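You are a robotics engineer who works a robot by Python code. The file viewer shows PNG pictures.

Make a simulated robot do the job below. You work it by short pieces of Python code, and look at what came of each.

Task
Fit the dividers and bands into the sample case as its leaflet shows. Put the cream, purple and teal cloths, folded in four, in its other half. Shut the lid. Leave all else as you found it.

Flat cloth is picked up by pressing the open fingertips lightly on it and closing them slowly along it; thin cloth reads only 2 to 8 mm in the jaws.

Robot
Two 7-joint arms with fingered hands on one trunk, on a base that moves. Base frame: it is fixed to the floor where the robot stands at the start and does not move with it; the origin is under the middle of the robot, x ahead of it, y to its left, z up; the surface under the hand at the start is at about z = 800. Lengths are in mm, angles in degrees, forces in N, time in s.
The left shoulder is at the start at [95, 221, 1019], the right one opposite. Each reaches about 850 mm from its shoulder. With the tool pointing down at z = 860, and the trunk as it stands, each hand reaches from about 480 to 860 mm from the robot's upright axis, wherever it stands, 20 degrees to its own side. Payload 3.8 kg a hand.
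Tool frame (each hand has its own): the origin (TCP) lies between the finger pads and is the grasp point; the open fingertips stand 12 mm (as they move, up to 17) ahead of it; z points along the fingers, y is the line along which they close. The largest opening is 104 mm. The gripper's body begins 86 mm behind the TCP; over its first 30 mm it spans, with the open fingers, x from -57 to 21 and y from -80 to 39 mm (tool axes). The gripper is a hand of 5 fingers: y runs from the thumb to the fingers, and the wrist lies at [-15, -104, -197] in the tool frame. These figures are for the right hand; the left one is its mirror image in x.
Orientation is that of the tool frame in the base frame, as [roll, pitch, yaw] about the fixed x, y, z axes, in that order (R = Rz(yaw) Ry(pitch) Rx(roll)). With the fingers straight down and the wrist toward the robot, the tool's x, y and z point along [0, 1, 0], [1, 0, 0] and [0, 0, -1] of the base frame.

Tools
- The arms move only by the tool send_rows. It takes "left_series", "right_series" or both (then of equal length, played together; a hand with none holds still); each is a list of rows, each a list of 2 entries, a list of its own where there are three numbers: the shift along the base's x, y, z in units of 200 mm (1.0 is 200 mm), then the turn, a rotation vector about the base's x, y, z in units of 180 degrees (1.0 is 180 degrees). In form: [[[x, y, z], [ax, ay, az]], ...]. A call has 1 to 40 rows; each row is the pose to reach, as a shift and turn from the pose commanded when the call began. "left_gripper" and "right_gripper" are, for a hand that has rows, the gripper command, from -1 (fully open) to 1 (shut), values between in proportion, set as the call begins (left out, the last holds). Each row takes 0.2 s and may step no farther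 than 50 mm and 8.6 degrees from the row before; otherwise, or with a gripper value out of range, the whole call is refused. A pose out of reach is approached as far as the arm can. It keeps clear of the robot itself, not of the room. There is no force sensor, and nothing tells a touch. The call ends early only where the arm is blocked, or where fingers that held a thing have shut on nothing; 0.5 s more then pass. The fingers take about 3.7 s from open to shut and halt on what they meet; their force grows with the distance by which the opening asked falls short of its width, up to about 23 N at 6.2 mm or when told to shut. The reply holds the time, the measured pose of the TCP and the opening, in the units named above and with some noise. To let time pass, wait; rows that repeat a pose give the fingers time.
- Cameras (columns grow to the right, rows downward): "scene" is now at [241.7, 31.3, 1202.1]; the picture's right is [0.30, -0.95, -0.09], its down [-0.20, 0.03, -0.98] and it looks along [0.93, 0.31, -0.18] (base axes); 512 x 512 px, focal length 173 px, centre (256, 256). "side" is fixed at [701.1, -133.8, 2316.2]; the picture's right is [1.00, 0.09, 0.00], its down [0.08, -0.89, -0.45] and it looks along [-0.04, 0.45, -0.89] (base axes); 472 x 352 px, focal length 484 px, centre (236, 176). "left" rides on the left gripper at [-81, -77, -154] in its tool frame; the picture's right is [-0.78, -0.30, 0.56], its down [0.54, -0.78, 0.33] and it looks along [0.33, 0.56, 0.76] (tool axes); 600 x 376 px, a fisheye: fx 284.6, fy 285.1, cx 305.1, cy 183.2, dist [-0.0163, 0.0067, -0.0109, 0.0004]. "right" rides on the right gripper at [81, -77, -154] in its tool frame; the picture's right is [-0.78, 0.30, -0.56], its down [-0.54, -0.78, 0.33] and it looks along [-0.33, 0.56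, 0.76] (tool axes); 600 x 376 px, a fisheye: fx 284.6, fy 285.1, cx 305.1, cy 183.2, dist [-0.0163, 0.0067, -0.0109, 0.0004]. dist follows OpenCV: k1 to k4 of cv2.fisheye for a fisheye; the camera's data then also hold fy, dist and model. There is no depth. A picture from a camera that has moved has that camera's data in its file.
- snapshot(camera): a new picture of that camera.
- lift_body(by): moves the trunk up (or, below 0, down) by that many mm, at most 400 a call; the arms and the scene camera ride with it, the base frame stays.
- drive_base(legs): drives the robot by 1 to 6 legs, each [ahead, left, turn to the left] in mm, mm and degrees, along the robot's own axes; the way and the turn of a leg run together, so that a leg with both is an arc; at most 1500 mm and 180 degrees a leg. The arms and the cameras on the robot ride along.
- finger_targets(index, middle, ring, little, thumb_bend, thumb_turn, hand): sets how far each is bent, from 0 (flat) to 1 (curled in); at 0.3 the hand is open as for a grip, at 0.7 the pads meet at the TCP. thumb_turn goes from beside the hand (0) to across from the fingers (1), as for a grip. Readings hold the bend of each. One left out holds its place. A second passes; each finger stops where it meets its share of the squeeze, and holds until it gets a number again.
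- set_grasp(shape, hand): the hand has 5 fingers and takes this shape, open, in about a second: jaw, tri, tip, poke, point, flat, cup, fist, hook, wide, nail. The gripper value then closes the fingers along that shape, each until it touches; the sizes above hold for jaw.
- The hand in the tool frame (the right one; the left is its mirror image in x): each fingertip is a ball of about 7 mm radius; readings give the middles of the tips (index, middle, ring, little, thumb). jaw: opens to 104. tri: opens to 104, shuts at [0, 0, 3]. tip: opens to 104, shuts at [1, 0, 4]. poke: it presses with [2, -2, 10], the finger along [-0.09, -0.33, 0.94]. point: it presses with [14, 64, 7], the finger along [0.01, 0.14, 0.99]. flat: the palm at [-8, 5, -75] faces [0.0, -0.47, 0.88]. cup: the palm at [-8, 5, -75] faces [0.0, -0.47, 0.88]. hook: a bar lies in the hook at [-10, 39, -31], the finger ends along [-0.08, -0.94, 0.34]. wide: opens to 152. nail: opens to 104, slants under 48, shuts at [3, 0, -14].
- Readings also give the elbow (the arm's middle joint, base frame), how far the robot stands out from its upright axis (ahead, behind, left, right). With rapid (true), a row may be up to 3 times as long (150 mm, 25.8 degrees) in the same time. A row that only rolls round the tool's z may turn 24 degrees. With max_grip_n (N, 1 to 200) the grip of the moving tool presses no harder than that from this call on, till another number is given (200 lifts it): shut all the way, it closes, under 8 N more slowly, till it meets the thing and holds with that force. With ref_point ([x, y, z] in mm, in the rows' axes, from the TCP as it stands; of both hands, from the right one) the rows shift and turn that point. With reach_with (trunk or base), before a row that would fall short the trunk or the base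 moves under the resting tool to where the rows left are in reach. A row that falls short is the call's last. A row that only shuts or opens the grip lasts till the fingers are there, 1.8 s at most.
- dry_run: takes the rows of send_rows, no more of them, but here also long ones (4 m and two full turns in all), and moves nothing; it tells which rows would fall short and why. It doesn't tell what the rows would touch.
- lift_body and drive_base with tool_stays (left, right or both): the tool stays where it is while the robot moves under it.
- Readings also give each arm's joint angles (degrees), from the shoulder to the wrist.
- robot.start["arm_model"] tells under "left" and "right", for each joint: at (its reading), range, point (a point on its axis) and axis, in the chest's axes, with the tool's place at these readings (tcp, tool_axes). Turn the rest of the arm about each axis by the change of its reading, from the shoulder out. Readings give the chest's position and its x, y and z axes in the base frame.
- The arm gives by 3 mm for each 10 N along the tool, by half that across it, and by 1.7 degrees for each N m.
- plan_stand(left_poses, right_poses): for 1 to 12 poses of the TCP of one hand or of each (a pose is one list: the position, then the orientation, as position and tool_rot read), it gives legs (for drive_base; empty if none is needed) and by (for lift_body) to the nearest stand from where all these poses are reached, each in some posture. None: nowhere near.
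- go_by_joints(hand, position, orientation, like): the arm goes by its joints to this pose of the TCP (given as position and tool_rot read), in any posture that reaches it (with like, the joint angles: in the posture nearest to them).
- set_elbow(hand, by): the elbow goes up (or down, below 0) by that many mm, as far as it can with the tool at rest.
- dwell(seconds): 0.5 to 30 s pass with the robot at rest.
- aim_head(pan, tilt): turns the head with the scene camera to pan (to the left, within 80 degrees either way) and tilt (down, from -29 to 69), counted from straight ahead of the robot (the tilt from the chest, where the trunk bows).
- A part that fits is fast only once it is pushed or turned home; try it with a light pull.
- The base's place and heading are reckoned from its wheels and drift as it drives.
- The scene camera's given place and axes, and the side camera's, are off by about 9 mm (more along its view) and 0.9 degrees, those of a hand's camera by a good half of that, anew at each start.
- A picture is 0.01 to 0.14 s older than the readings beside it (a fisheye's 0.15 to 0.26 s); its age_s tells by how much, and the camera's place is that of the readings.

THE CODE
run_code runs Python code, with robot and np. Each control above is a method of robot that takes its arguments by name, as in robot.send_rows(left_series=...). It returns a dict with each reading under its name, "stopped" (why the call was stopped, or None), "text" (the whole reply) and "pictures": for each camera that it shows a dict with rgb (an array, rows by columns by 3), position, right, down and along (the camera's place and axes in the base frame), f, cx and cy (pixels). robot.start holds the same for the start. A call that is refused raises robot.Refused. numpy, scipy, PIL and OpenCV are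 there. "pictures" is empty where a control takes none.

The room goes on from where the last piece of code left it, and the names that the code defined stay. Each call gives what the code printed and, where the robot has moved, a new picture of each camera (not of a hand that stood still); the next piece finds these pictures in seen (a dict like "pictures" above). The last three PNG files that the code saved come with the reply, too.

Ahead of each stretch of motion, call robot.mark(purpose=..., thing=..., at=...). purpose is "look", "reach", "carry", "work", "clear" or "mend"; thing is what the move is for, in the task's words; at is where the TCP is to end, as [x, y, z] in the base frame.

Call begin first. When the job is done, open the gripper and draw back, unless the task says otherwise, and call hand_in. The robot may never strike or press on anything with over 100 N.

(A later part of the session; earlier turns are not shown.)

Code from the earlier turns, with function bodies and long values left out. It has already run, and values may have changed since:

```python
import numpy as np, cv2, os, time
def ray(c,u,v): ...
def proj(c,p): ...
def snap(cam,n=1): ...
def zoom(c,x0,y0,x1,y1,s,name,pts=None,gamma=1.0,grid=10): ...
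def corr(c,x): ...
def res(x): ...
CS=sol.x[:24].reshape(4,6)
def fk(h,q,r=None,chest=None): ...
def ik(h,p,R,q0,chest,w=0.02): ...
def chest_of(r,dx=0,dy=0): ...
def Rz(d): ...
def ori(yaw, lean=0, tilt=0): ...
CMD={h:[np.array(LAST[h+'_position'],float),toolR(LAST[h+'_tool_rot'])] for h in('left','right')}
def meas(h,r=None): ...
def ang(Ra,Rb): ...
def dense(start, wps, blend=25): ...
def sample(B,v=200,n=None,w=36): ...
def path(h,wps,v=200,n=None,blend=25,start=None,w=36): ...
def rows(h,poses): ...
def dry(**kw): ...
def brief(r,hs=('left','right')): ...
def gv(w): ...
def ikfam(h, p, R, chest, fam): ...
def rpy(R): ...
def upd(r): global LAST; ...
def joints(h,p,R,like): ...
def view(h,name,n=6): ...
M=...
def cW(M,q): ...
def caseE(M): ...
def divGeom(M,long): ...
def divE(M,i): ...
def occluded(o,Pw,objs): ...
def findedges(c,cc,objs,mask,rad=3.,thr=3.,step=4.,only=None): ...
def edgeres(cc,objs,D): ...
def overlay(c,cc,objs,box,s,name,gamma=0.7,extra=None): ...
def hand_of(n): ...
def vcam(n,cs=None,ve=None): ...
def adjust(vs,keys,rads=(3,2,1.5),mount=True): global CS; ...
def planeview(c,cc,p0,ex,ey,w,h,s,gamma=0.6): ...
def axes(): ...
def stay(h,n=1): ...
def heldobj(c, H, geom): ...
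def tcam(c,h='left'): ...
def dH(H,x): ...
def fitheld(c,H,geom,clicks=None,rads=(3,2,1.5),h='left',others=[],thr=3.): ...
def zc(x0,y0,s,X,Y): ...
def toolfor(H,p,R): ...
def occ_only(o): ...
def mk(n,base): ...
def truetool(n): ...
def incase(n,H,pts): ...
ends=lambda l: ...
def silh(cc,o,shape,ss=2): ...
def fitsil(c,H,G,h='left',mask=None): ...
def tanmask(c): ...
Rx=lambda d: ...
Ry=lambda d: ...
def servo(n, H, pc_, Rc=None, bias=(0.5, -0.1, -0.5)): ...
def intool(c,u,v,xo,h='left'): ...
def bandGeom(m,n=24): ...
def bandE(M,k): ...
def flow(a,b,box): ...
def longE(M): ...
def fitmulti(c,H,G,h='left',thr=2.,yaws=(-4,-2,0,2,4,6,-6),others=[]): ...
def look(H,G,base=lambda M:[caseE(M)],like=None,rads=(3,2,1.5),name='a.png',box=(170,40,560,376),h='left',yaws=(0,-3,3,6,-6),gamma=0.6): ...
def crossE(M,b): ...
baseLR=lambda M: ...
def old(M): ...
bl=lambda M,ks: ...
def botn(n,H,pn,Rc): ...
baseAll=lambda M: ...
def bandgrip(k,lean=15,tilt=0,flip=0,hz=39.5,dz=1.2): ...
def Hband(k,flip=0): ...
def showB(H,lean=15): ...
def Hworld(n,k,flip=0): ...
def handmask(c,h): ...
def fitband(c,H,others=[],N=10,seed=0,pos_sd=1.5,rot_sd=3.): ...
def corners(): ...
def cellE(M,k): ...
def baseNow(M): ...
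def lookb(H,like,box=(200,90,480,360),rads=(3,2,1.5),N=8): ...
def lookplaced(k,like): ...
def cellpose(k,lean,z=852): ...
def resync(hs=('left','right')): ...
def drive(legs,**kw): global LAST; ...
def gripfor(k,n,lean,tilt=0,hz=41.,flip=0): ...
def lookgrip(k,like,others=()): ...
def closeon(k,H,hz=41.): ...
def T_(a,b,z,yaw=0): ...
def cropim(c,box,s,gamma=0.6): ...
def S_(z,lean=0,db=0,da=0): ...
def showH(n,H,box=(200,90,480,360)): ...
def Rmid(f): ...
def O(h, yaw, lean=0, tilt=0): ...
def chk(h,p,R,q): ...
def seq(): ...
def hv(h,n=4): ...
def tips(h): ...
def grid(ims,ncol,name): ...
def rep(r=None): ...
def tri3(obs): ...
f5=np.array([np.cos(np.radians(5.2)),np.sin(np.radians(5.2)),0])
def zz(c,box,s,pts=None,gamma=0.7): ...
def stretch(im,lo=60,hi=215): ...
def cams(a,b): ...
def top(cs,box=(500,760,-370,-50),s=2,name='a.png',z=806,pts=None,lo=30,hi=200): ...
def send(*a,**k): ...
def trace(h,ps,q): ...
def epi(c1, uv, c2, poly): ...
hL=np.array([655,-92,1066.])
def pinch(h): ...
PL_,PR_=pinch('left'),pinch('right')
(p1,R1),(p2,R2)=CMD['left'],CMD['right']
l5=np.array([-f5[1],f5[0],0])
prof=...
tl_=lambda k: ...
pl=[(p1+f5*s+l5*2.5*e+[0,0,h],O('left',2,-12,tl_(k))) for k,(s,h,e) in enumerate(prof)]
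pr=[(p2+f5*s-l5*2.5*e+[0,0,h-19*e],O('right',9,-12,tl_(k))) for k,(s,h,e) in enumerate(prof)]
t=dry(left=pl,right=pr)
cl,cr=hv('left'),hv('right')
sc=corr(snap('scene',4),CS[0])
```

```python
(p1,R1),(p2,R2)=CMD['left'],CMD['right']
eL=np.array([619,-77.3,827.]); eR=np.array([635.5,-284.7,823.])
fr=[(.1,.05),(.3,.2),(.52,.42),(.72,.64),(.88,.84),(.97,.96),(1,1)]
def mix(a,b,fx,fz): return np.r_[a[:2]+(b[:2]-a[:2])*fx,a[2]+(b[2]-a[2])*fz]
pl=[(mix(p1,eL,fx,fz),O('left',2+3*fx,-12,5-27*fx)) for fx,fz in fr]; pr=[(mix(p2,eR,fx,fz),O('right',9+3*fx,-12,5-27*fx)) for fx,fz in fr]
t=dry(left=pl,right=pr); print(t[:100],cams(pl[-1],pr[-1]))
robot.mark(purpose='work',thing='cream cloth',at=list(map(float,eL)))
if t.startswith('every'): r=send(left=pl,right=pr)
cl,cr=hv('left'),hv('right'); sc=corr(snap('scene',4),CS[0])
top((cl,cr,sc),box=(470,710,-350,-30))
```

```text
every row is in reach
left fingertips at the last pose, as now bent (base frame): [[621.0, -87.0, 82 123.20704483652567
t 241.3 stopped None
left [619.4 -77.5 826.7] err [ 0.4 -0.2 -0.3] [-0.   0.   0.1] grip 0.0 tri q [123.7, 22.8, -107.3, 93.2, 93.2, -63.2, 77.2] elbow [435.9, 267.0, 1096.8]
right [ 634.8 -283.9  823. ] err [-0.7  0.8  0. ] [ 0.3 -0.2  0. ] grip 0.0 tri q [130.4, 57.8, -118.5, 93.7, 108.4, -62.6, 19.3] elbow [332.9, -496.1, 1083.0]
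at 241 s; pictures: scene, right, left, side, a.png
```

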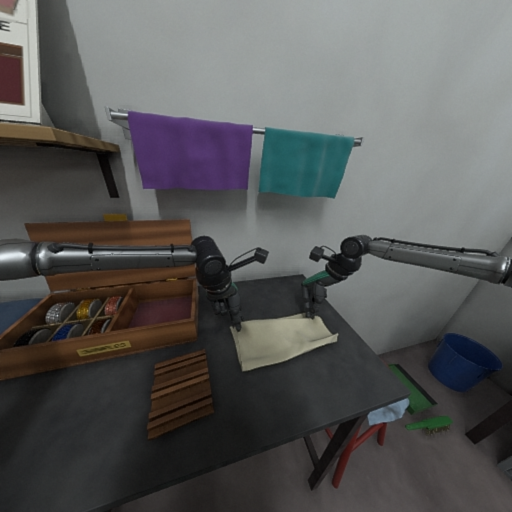

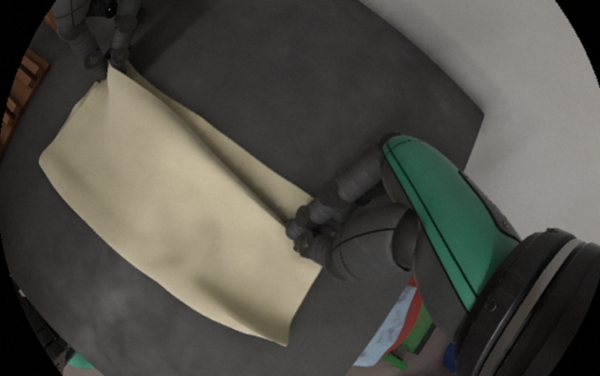

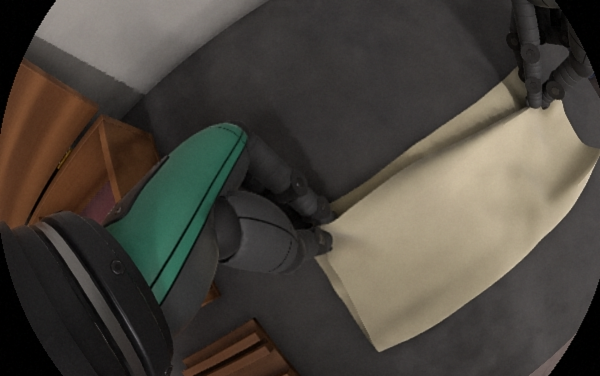

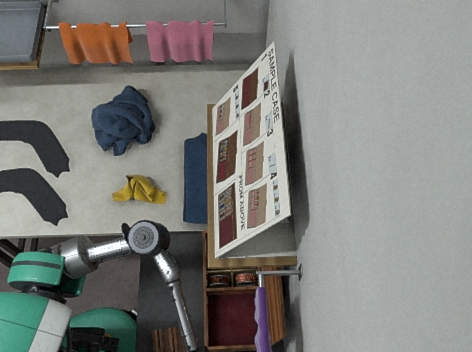

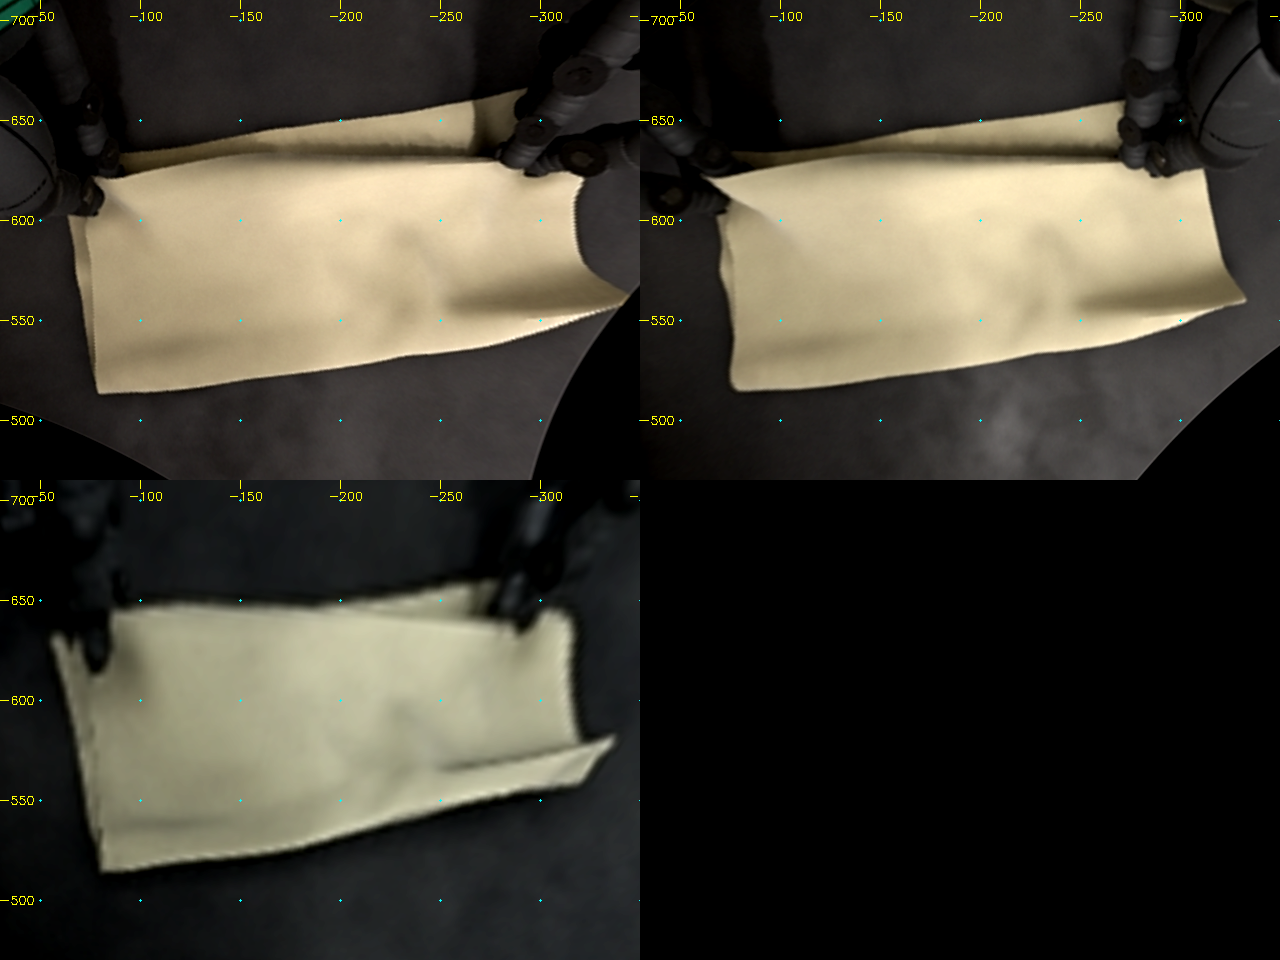

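```python
(p1,R1),(p2,R2)=CMD['left'],CMD['right']
robot.mark(purpose='clear',thing='cream cloth',at=list(map(float,p1+[10,0,55])))
pl=[(p1+f5*s+[0,0,h],R1) for s,h in[(2,0),(4,1),(6,3),(8,6),(11,15),(14,32)]]; pr=[(p2+f5*s+[0,0,h],R2) for s,h in[(4,0),(8,1),(11,3),(14,6),(17,15),(20,32)]]
pl+=path('left',[(p1+[5,-12,62],O('left',-14,-6,-8))],start=pl[-1],n=4); pr+=path('right',[(p2+[18,-8,66],O('right',32,-6,-8))],start=pr[-1],n=4)
r=send(left=pl,right=pr,lg=gv(30),rg=gv(34)); rep()
cl,cr=hv('left'),hv('right'); sc=corr(snap('scene',4),CS[0])
top((cl,cr,sc),box=(470,710,-350,-30))
```

```text
t 244.0 stopped None
left [623.9 -89.3 889.4] err [-0.1 -0.   0.4] [-0.  -0.1  0.2] grip 31.2 tri q [131.1, 22.3, -105.1, 97.7, 87.5, -62.8, 66.2] elbow [426.0, 264.0, 1132.0]
right [ 653.6 -292.3  889. ] err [0.1 0.4 0. ] [ 0.1 -0.1  0.1] grip 34.0 tri q [134.2, 62.3, -112.6, 95.8, 108.9, -61.6, -1.1] elbow [312.0, -508.2, 1087.0]
left 31.2 [[-8.0, 22.5, 4.1], [9.0, 21.6, 3.3], [-0.3, -23.3, 2.4]] [0.58, 0.58, 0.95, 0.96, 0.58, 1.0] z [883.1 882.3 890.3]
right 34.0 [[7.7, 23.7, 4.1], [-8.9, 23.7, 3.8], [-0.5, -24.6, 2.4]] [0.56, 0.57, 0.95, 0.96, 0.57, 1.0] z [882.5 881.1 889.9]
at 244 s; pictures: scene, right, left, side, a.png
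```

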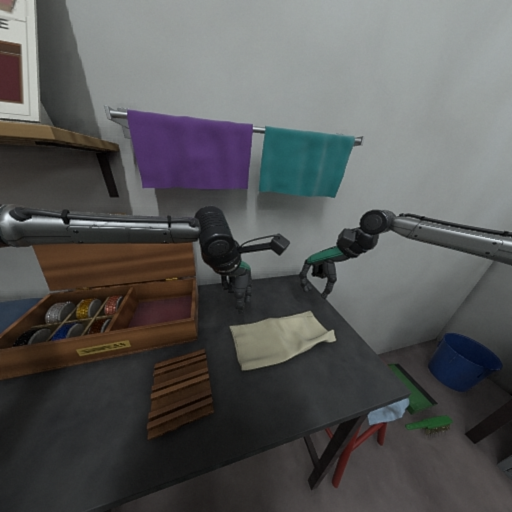

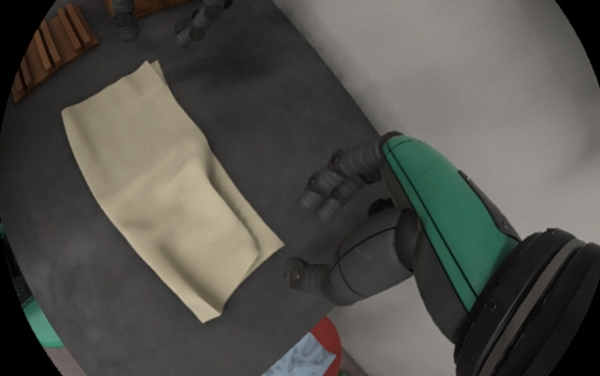

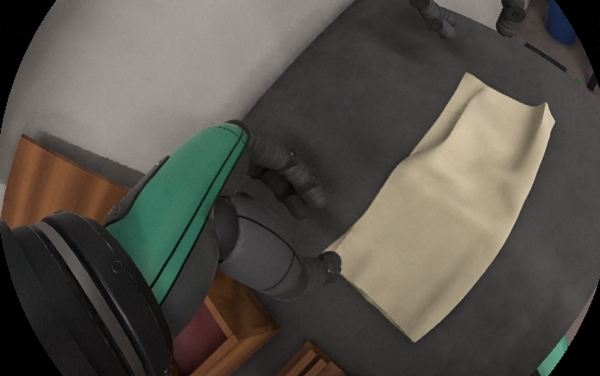

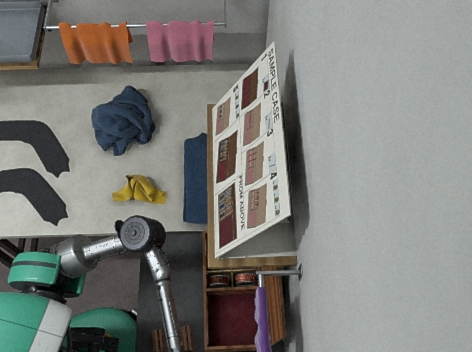

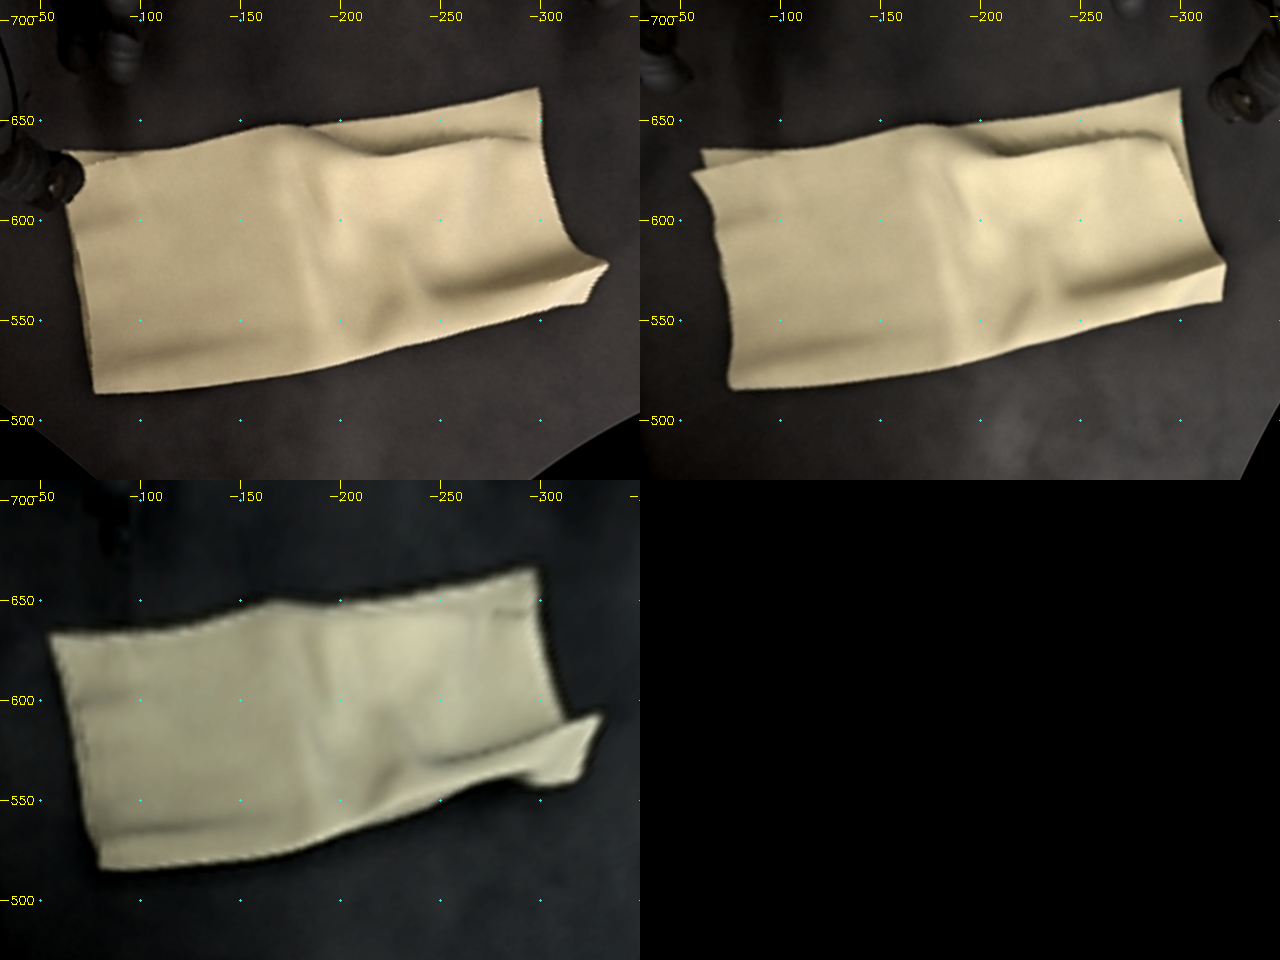

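```python
grid([stretch(zz(cl,(390,55,570,215),4,gamma=1),50,190),stretch(zz(cr,(150,140,310,330),3.6,gamma=1),50,190)],2,'a.png')
```

```text
at 244 s; pictures: a.png
```

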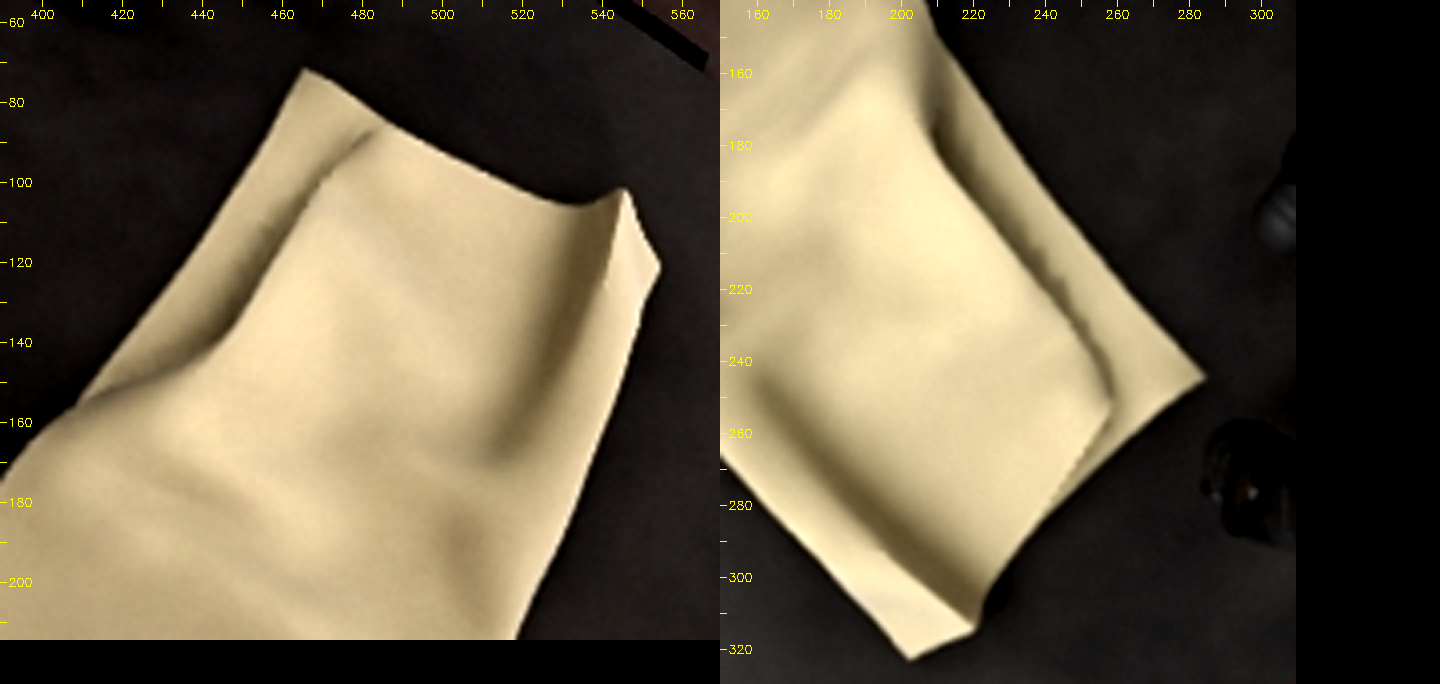

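```python
g=np.array([589.,-189.5]); RR=O('right',99.2,1,1.7)
pR=np.array([g[0],g[1],811.5])
pr=path('right',[(np.array([605,-215,868.]),O('right',85,0,0)),(pR+[0,0,28],RR),(pR+[0,0,8],RR)],v=200,w=38)+[(pR+[0,0,2],RR),(pR,RR)]
pl=path('left',[(np.array([580,20,925.]),O('left',-30,-3,0)),(np.array([545,250,950.]),O('left',-55,5,5))],n=len(pr))
t=dry(left=pl,right=pr); print(len(pr),t[:60],[round(cams(a,b)) for a,b in zip(pl,pr)])
robot.mark(purpose='reach',thing='cream cloth',at=list(map(float,pR)))
if t.startswith('every'): r=send(left=pl,right=pr,rg=gv(40),max_grip_n=10); rep()
cr=hv('right'); sc=corr(snap('scene',4),CS[0])
top((cr,sc),box=(470,710,-350,-30),pts=tips('right')[[0,1,4]])
```

```text
14 every row is in reach
left fingertips at the last pose, as n [144, 171, 205, 241, 278, 314, 350, 387, 423, 460, 497, 534, 563, 577]
t 247.1 stopped None
left [543.9 249.8 950.1] err [-1.1 -0.2  0.1] [-0.  -0.1 -0.2] grip 31.0 tri q [134.2, 91.4, -97.0, 118.6, 114.2, -68.3, -28.7] elbow [186.9, 472.9, 1032.2]
right [ 588.7 -188.7  813.4] err [-0.3  0.8  1.9] [-0.2 -0.   0.1] grip 39.4 tri q [116.2, 55.3, -104.5, 97.3, 129.9, -64.1, -69.3] elbow [352.8, -485.9, 1048.0]
left 31.0 [[-8.0, 22.5, 4.1], [9.0, 21.6, 3.3], [-0.3, -23.3, 2.4]] [0.58, 0.58, 0.95, 0.96, 0.58, 1.0] z [947.3 949.5 945.6]
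right 39.4 [[8.0, 26.3, 4.3], [-8.8, 27.5, 4.4], [-0.1, -27.9, 3.1]] [0.54, 0.55, 0.95, 0.96, 0.55, 1.0] z [809.7 809.9 809.6]
at 247 s; pictures: scene, right, left, side, a.png
```

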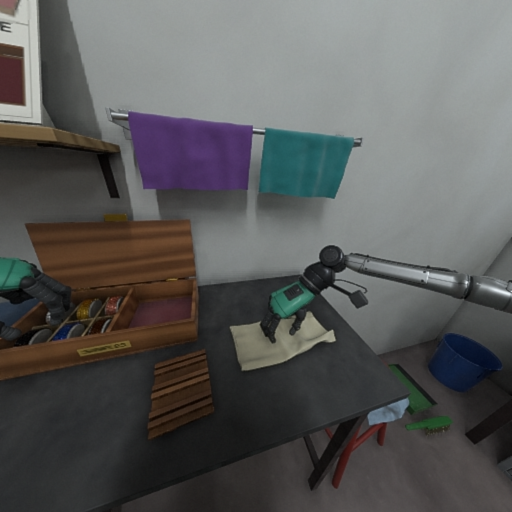

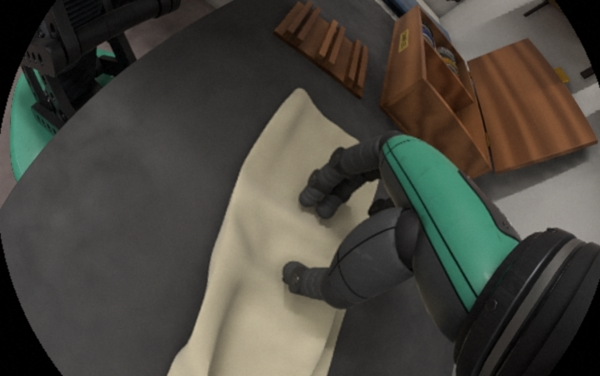

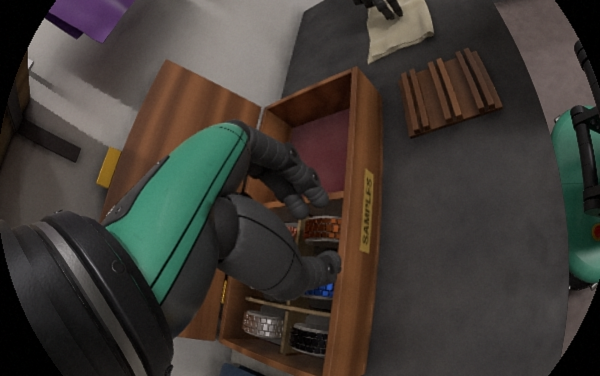

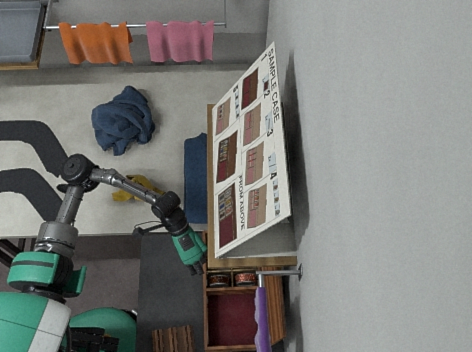

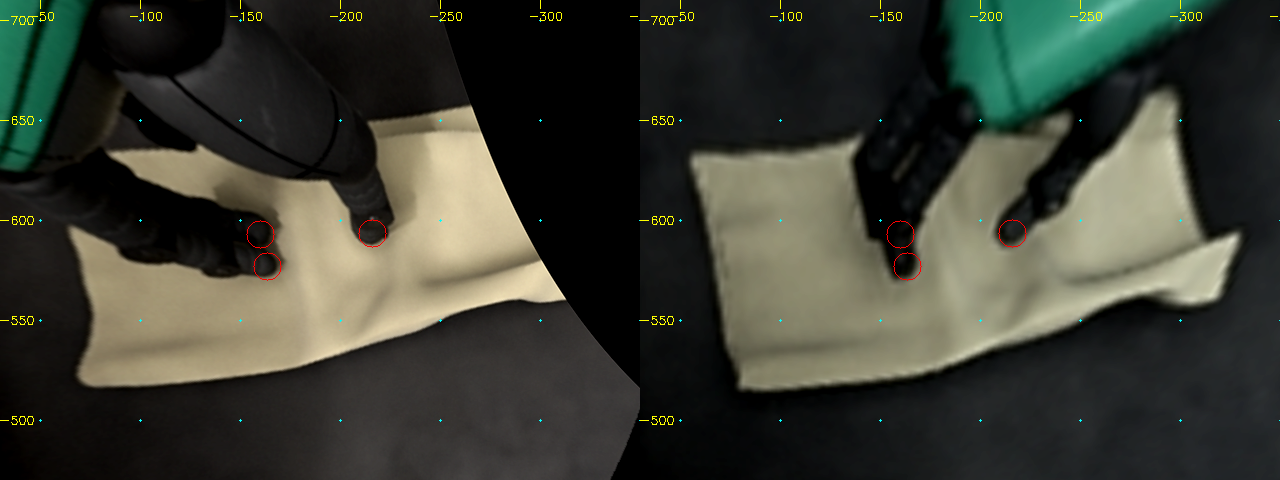

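```python
robot.mark(purpose='work',thing='cream cloth',at=list(map(float,pR)))
r=send(right=stay('right',2),rg=1,max_grip_n=10); rep()
cr=hv('right'); cl=hv('left'); sc=corr(snap('scene',4),CS[0])
top((cr,sc,cl),box=(470,710,-350,-30),pts=tips('right')[[0,1,4]])
```

```text
t 249.9 stopped None
right [ 588.9 -188.8  814.5] err [-0.1  0.7  3. ] [-0.1 -0.1  0.1] grip 0.0 tri q [116.2, 55.4, -104.4, 97.3, 130.0, -64.1, -69.4] elbow [352.1, -486.1, 1048.0]
left 31.0 [[-8.0, 22.5, 4.1], [9.0, 21.6, 3.3], [-0.3, -23.3, 2.4]] [0.58, 0.58, 0.95, 0.96, 0.58, 1.0] z [947.3 949.5 945.7]
right 0.0 [[8.9, 1.9, 4.4], [-7.9, 3.9, 3.2], [-1.2, -13.2, 4.2]] [0.7, 0.7, 1.0, 1.0, 0.7, 1.0] z [810.  811.6 810. ]
at 250 s; pictures: scene, right, side, a.png
```

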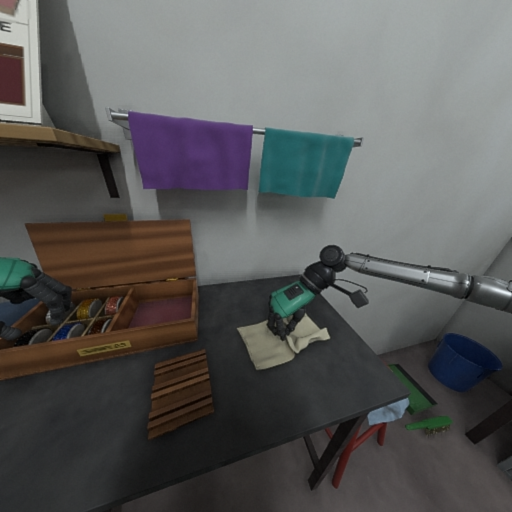

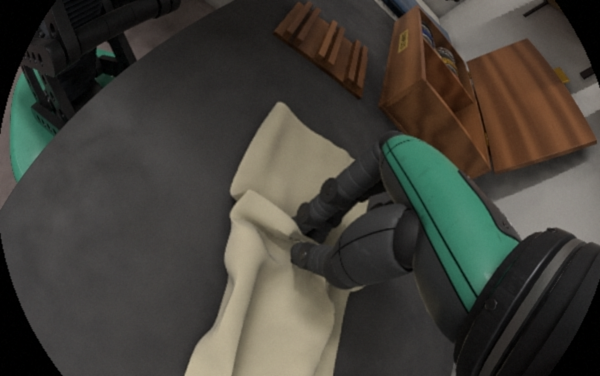

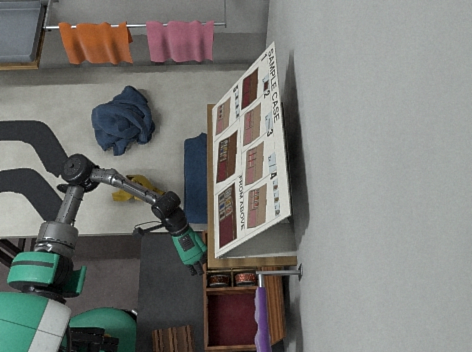

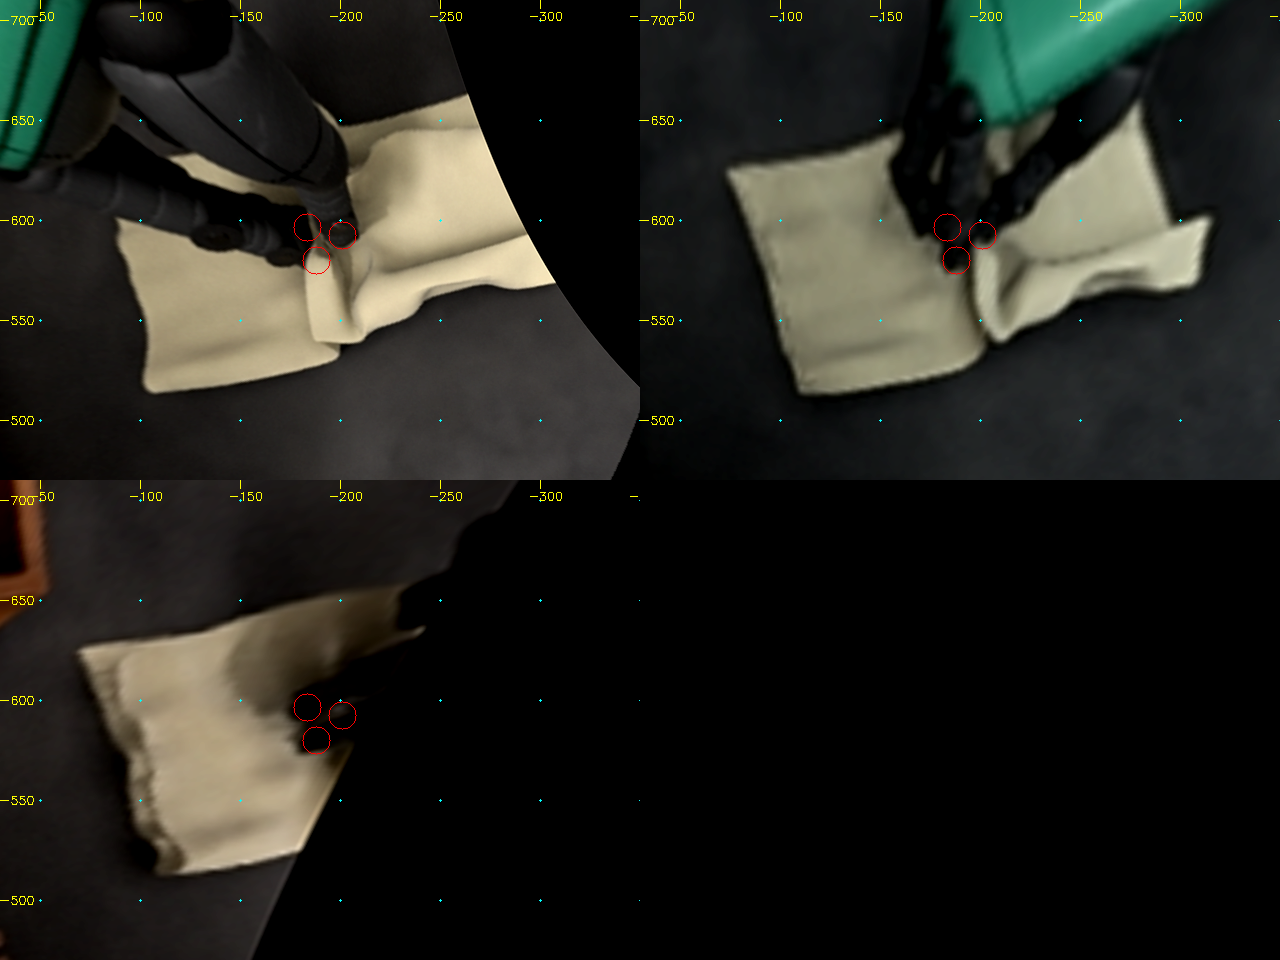

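```python
r=send(right=[(pR+[0,0,z],RR) for z in(8,20,38,56)]); rep()
cr=hv('right'); cl=hv('left'); sc=corr(snap('scene',4),CS[0])
grid([stretch(zz(cr,(170,100,400,376),2.3,gamma=.9),25,200),stretch(zz(sc,(230,290,340,380),6.5,gamma=.9),25,200),stretch(zz(cl,(350,0,450,70),6,gamma=.9),25,200)],2,'a.png')
```

```text
t 251.1 stopped None
right [ 588.6 -189.   867.4] err [-0.4  0.5 -0.1] [-0.1  0.1 -0. ] grip 0.0 tri q [119.8, 55.6, -100.3, 97.0, 131.3, -69.9, -65.4] elbow [350.1, -486.8, 1061.9]
left 31.0 [[-8.0, 22.5, 4.1], [9.0, 21.6, 3.3], [-0.3, -23.3, 2.4]] [0.58, 0.58, 0.95, 0.96, 0.58, 1.0] z [947.2 949.5 945.7]
right 0.0 [[8.9, 1.9, 4.4], [-8.0, 4.9, 4.8], [-1.2, -13.2, 4.2]] [0.7, 0.7, 1.0, 1.0, 0.7, 1.0] z [862.9 862.9 862.9]
at 251 s; pictures: scene, right, side, a.png
```

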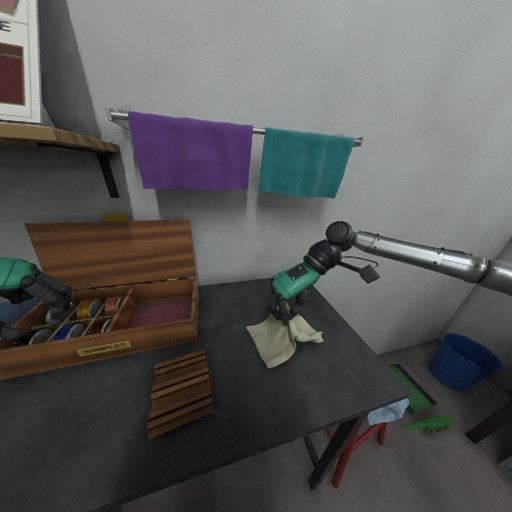

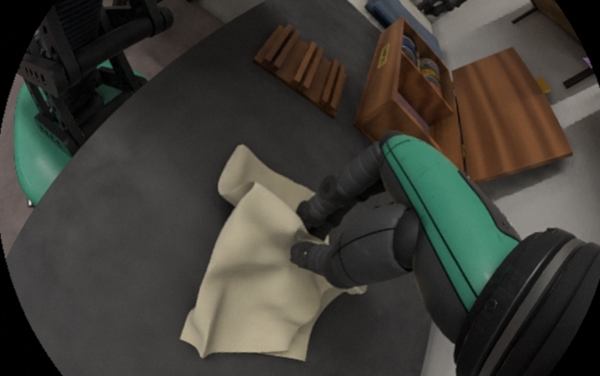

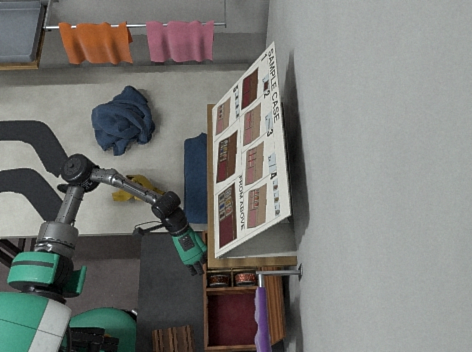

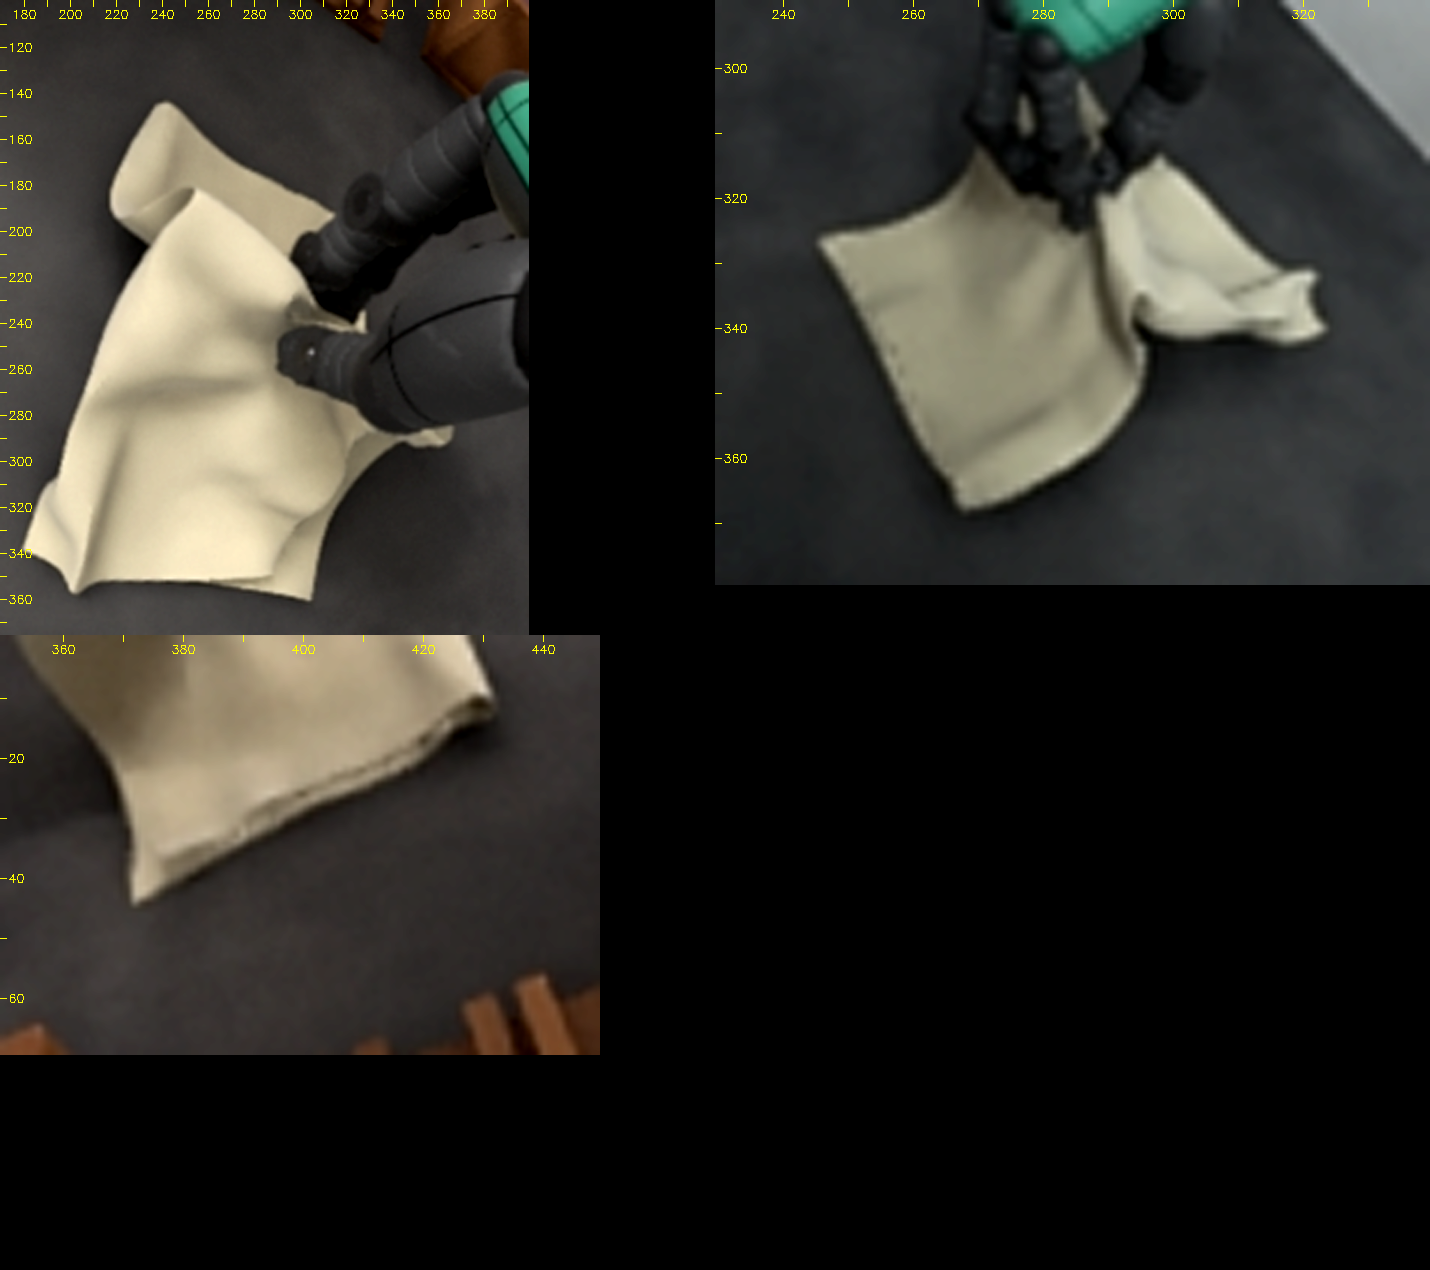

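```python
robot.mark(purpose='carry',thing='cream cloth',at=list(map(float,cW(M,(0,-45,838)))))
pr=path('right',[(np.array([595,-182,925.]),O('right',99,6,1)),(np.array([615,-160,985.]),O('right',98,14,0))],v=130)
r=send(right=pr+[pr[-1]])
cr=hv('right'); cl=hv('left'); sc=corr(snap('scene',4),CS[0])
grid([stretch(zz(cr,(170,100,400,376),2.3,gamma=.9),25,200),stretch(zz(sc,(225,250,325,340),7,gamma=.9),25,200),stretch(zz(cl,(290,0,450,70),4,gamma=.9),25,200)],2,'a.png')
```

```text
t 252.9 stopped None
right [ 614.3 -159.8  985.2] err [-0.7  0.2  0.2] [ 0.1 -0.1 -0.2] grip 0.0 tri q [132.1, 52.1, -96.3, 96.4, 129.6, -69.3, -59.3] elbow [349.9, -475.0, 1106.0]
at 255 s; pictures: scene, right, side, a.png
```

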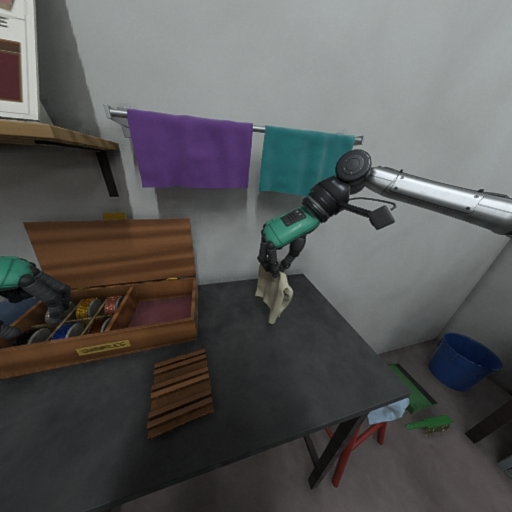

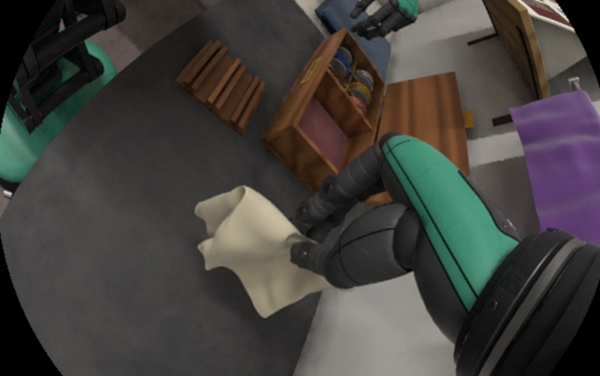

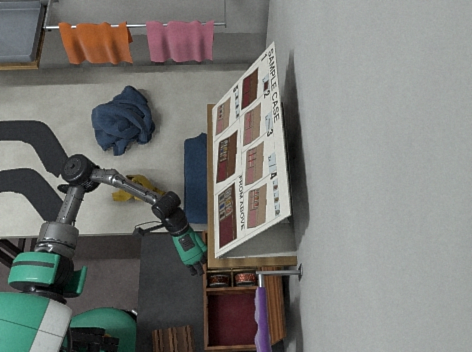

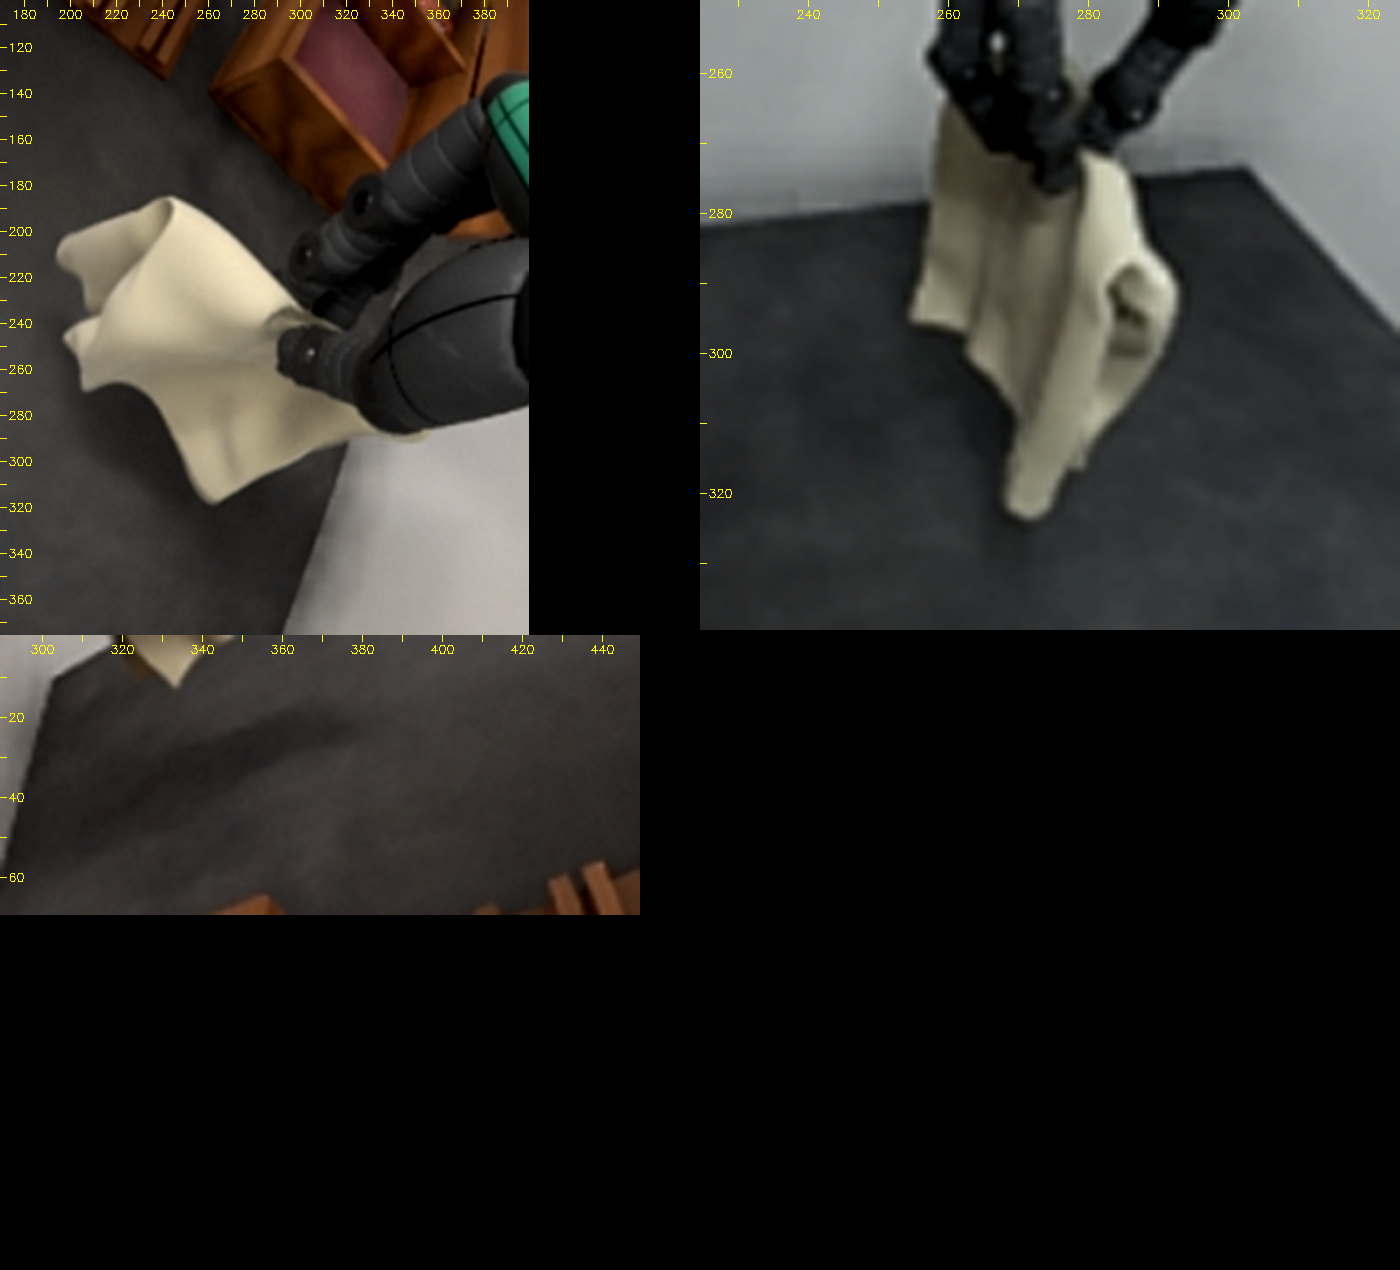

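```python
pn=pinch('right'); print(pn)
for nm,o in dict(Lfold=[(sc,271.5,323.5),(cr,194,208)],Rfold=[(sc,279,316.5),(cr,197,246)],wing=[(sc,286,287.5),(cr,243,187)],Lfar=[(sc,254.7,295.5),(cl,333.5,12.5)]).items():
    P,e=tri3(o); print(nm,P,e,P-pn)
for nm,uv in dict(Rfar=(262,317),farwing=(355,288),Rroll=(206,268)).items():
    d=ray(cr,*uv); d/=np.linalg.norm(d)
    print(nm,[(np.round(cr['position']+t*d-pn).tolist(),np.round(proj(sc,cr['position']+t*d)).tolist()) for t in(220,250,280,310)])
```

```text
[ 621.3 -163.7  978.7]
Lfold [ 574.1 -152.4  865. ] [0.4, 0.9] [ -47.2   11.3 -113.7]
Rfold [ 600.8 -177.4  857.5] [0.0, 0.1] [ -20.5  -13.7 -121.3]
wing [ 560.1 -167.2  977.3] [0.3, 0.9] [-61.2  -3.4  -1.4]
Lfar [ 663.  -124.7  876.6] [0.4, 0.5] [  41.7   39.  -102.1]
Rfar [([21.0, -52.0, -33.0], [293.0, 276.0]), ([39.0, -47.0, -56.0], [288.0, 280.0]), ([57.0, -41.0, -80.0], [283.0, 283.0]), ([76.0, -36.0, -103.0], [279.0, 286.0])]
farwing [([50.0, -6.0, 16.0], [274.0, 254.0]), ([72.0, 5.0, -1.0], [268.0, 256.0]), ([94.0, 17.0, -17.0], [261.0, 258.0]), ([117.0, 29.0, -34.0], [256.0, 259.0])]
Rroll [([-27.0, -41.0, -59.0], [294.0, 298.0]), ([-15.0, -34.0, -86.0], [288.0, 303.0]), ([-4.0, -27.0, -112.0], [283.0, 308.0]), ([8.0, -21.0, -139.0], [278.0, 313.0])]
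at 255 s; pictures: none, as the robot has not moved
```

```python
yw=90+M['cth']
def CW(a,b,z,lean,tilt): return (cW(M,(a,b,z)),O('right',yw,lean,tilt))
wps=[CW(-14,-290,950,14,0),CW(-11,-190,934,14,2),CW(-11,-140,907,14,6),CW(-11,-100,876,14,11),CW(-11,-70,850,14,15),CW(-11,-49,835,14,17)]
pr=path('right',wps,v=130,blend=15)
t=dry(right=pr); print(len(pr),t[:200])
for q,Rq in pr[::2]+[pr[-1]]: print(np.round(q),'wrist',np.round(q+Rq@[-15,-104,-197]),'cam',np.round(q+Rq@[81,-77,-154]))
if t.startswith('every'): r=send(right=pr)
cr=hv('right'); cl=hv('left'); sc=corr(snap('scene',4),CS[0])
grid([stretch(zz(cr,(170,100,400,376),2.3,gamma=.8),25,200),stretch(zz(sc,(110,250,220,340),7,gamma=.8),25,200),stretch(zz(cl,(250,60,400,240),3.5,gamma=.8),25,200)],2,'a.png')
```

```text
17 every row is in reach
right fingertips at the last pose, as now bent (base frame): [[649.0, 167.0, 830.0], [665.0, 171.0, 833.0], [669.0, 143.0, 901.0], [680.0, 141.0, 907.0], [661.0, 154.0, 828.0]]
[ 621. -153.  982.] wrist [ 603. -260. 1177.] cam [ 517. -245. 1112.]
[ 649. -119.  968.] wrist [ 630. -227. 1163.] cam [ 545. -212. 1098.]
[680. -82. 953.] wrist [ 661. -190. 1148.] cam [ 575. -174. 1083.]
[682. -34. 943.] wrist [ 664. -144. 1137.] cam [ 578. -128. 1072.]
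[677.  15. 935.] wrist [ 660.  -98. 1127.] cam [ 574.  -81. 1063.]
[671.  61. 914.] wrist [ 657.  -63. 1100.] cam [ 570.  -43. 1037.]
[666. 102. 885.] wrist [ 656.  -36. 1061.] cam [ 568.  -14. 1001.]
[661. 140. 853.] wrist [ 656.  -12. 1017.] cam [567.  14. 959.]
[658. 164. 835.] wrist [655.   6. 992.] cam [565.  32. 936.]
[658. 164. 835.] wrist [655.   6. 992.] cam [565.  32. 936.]
t 258.5 stopped None
right [657.  165.2 834.5] err [-0.5  0.8 -0.5] [ 0.   0.  -0.1] grip 0.0 tri q [105.4, 5.0, -93.4, 63.7, 127.4, -40.8, -64.6] elbow [458.1, -259.1, 1014.1]
at 259 s; pictures: scene, right, side, a.png
```

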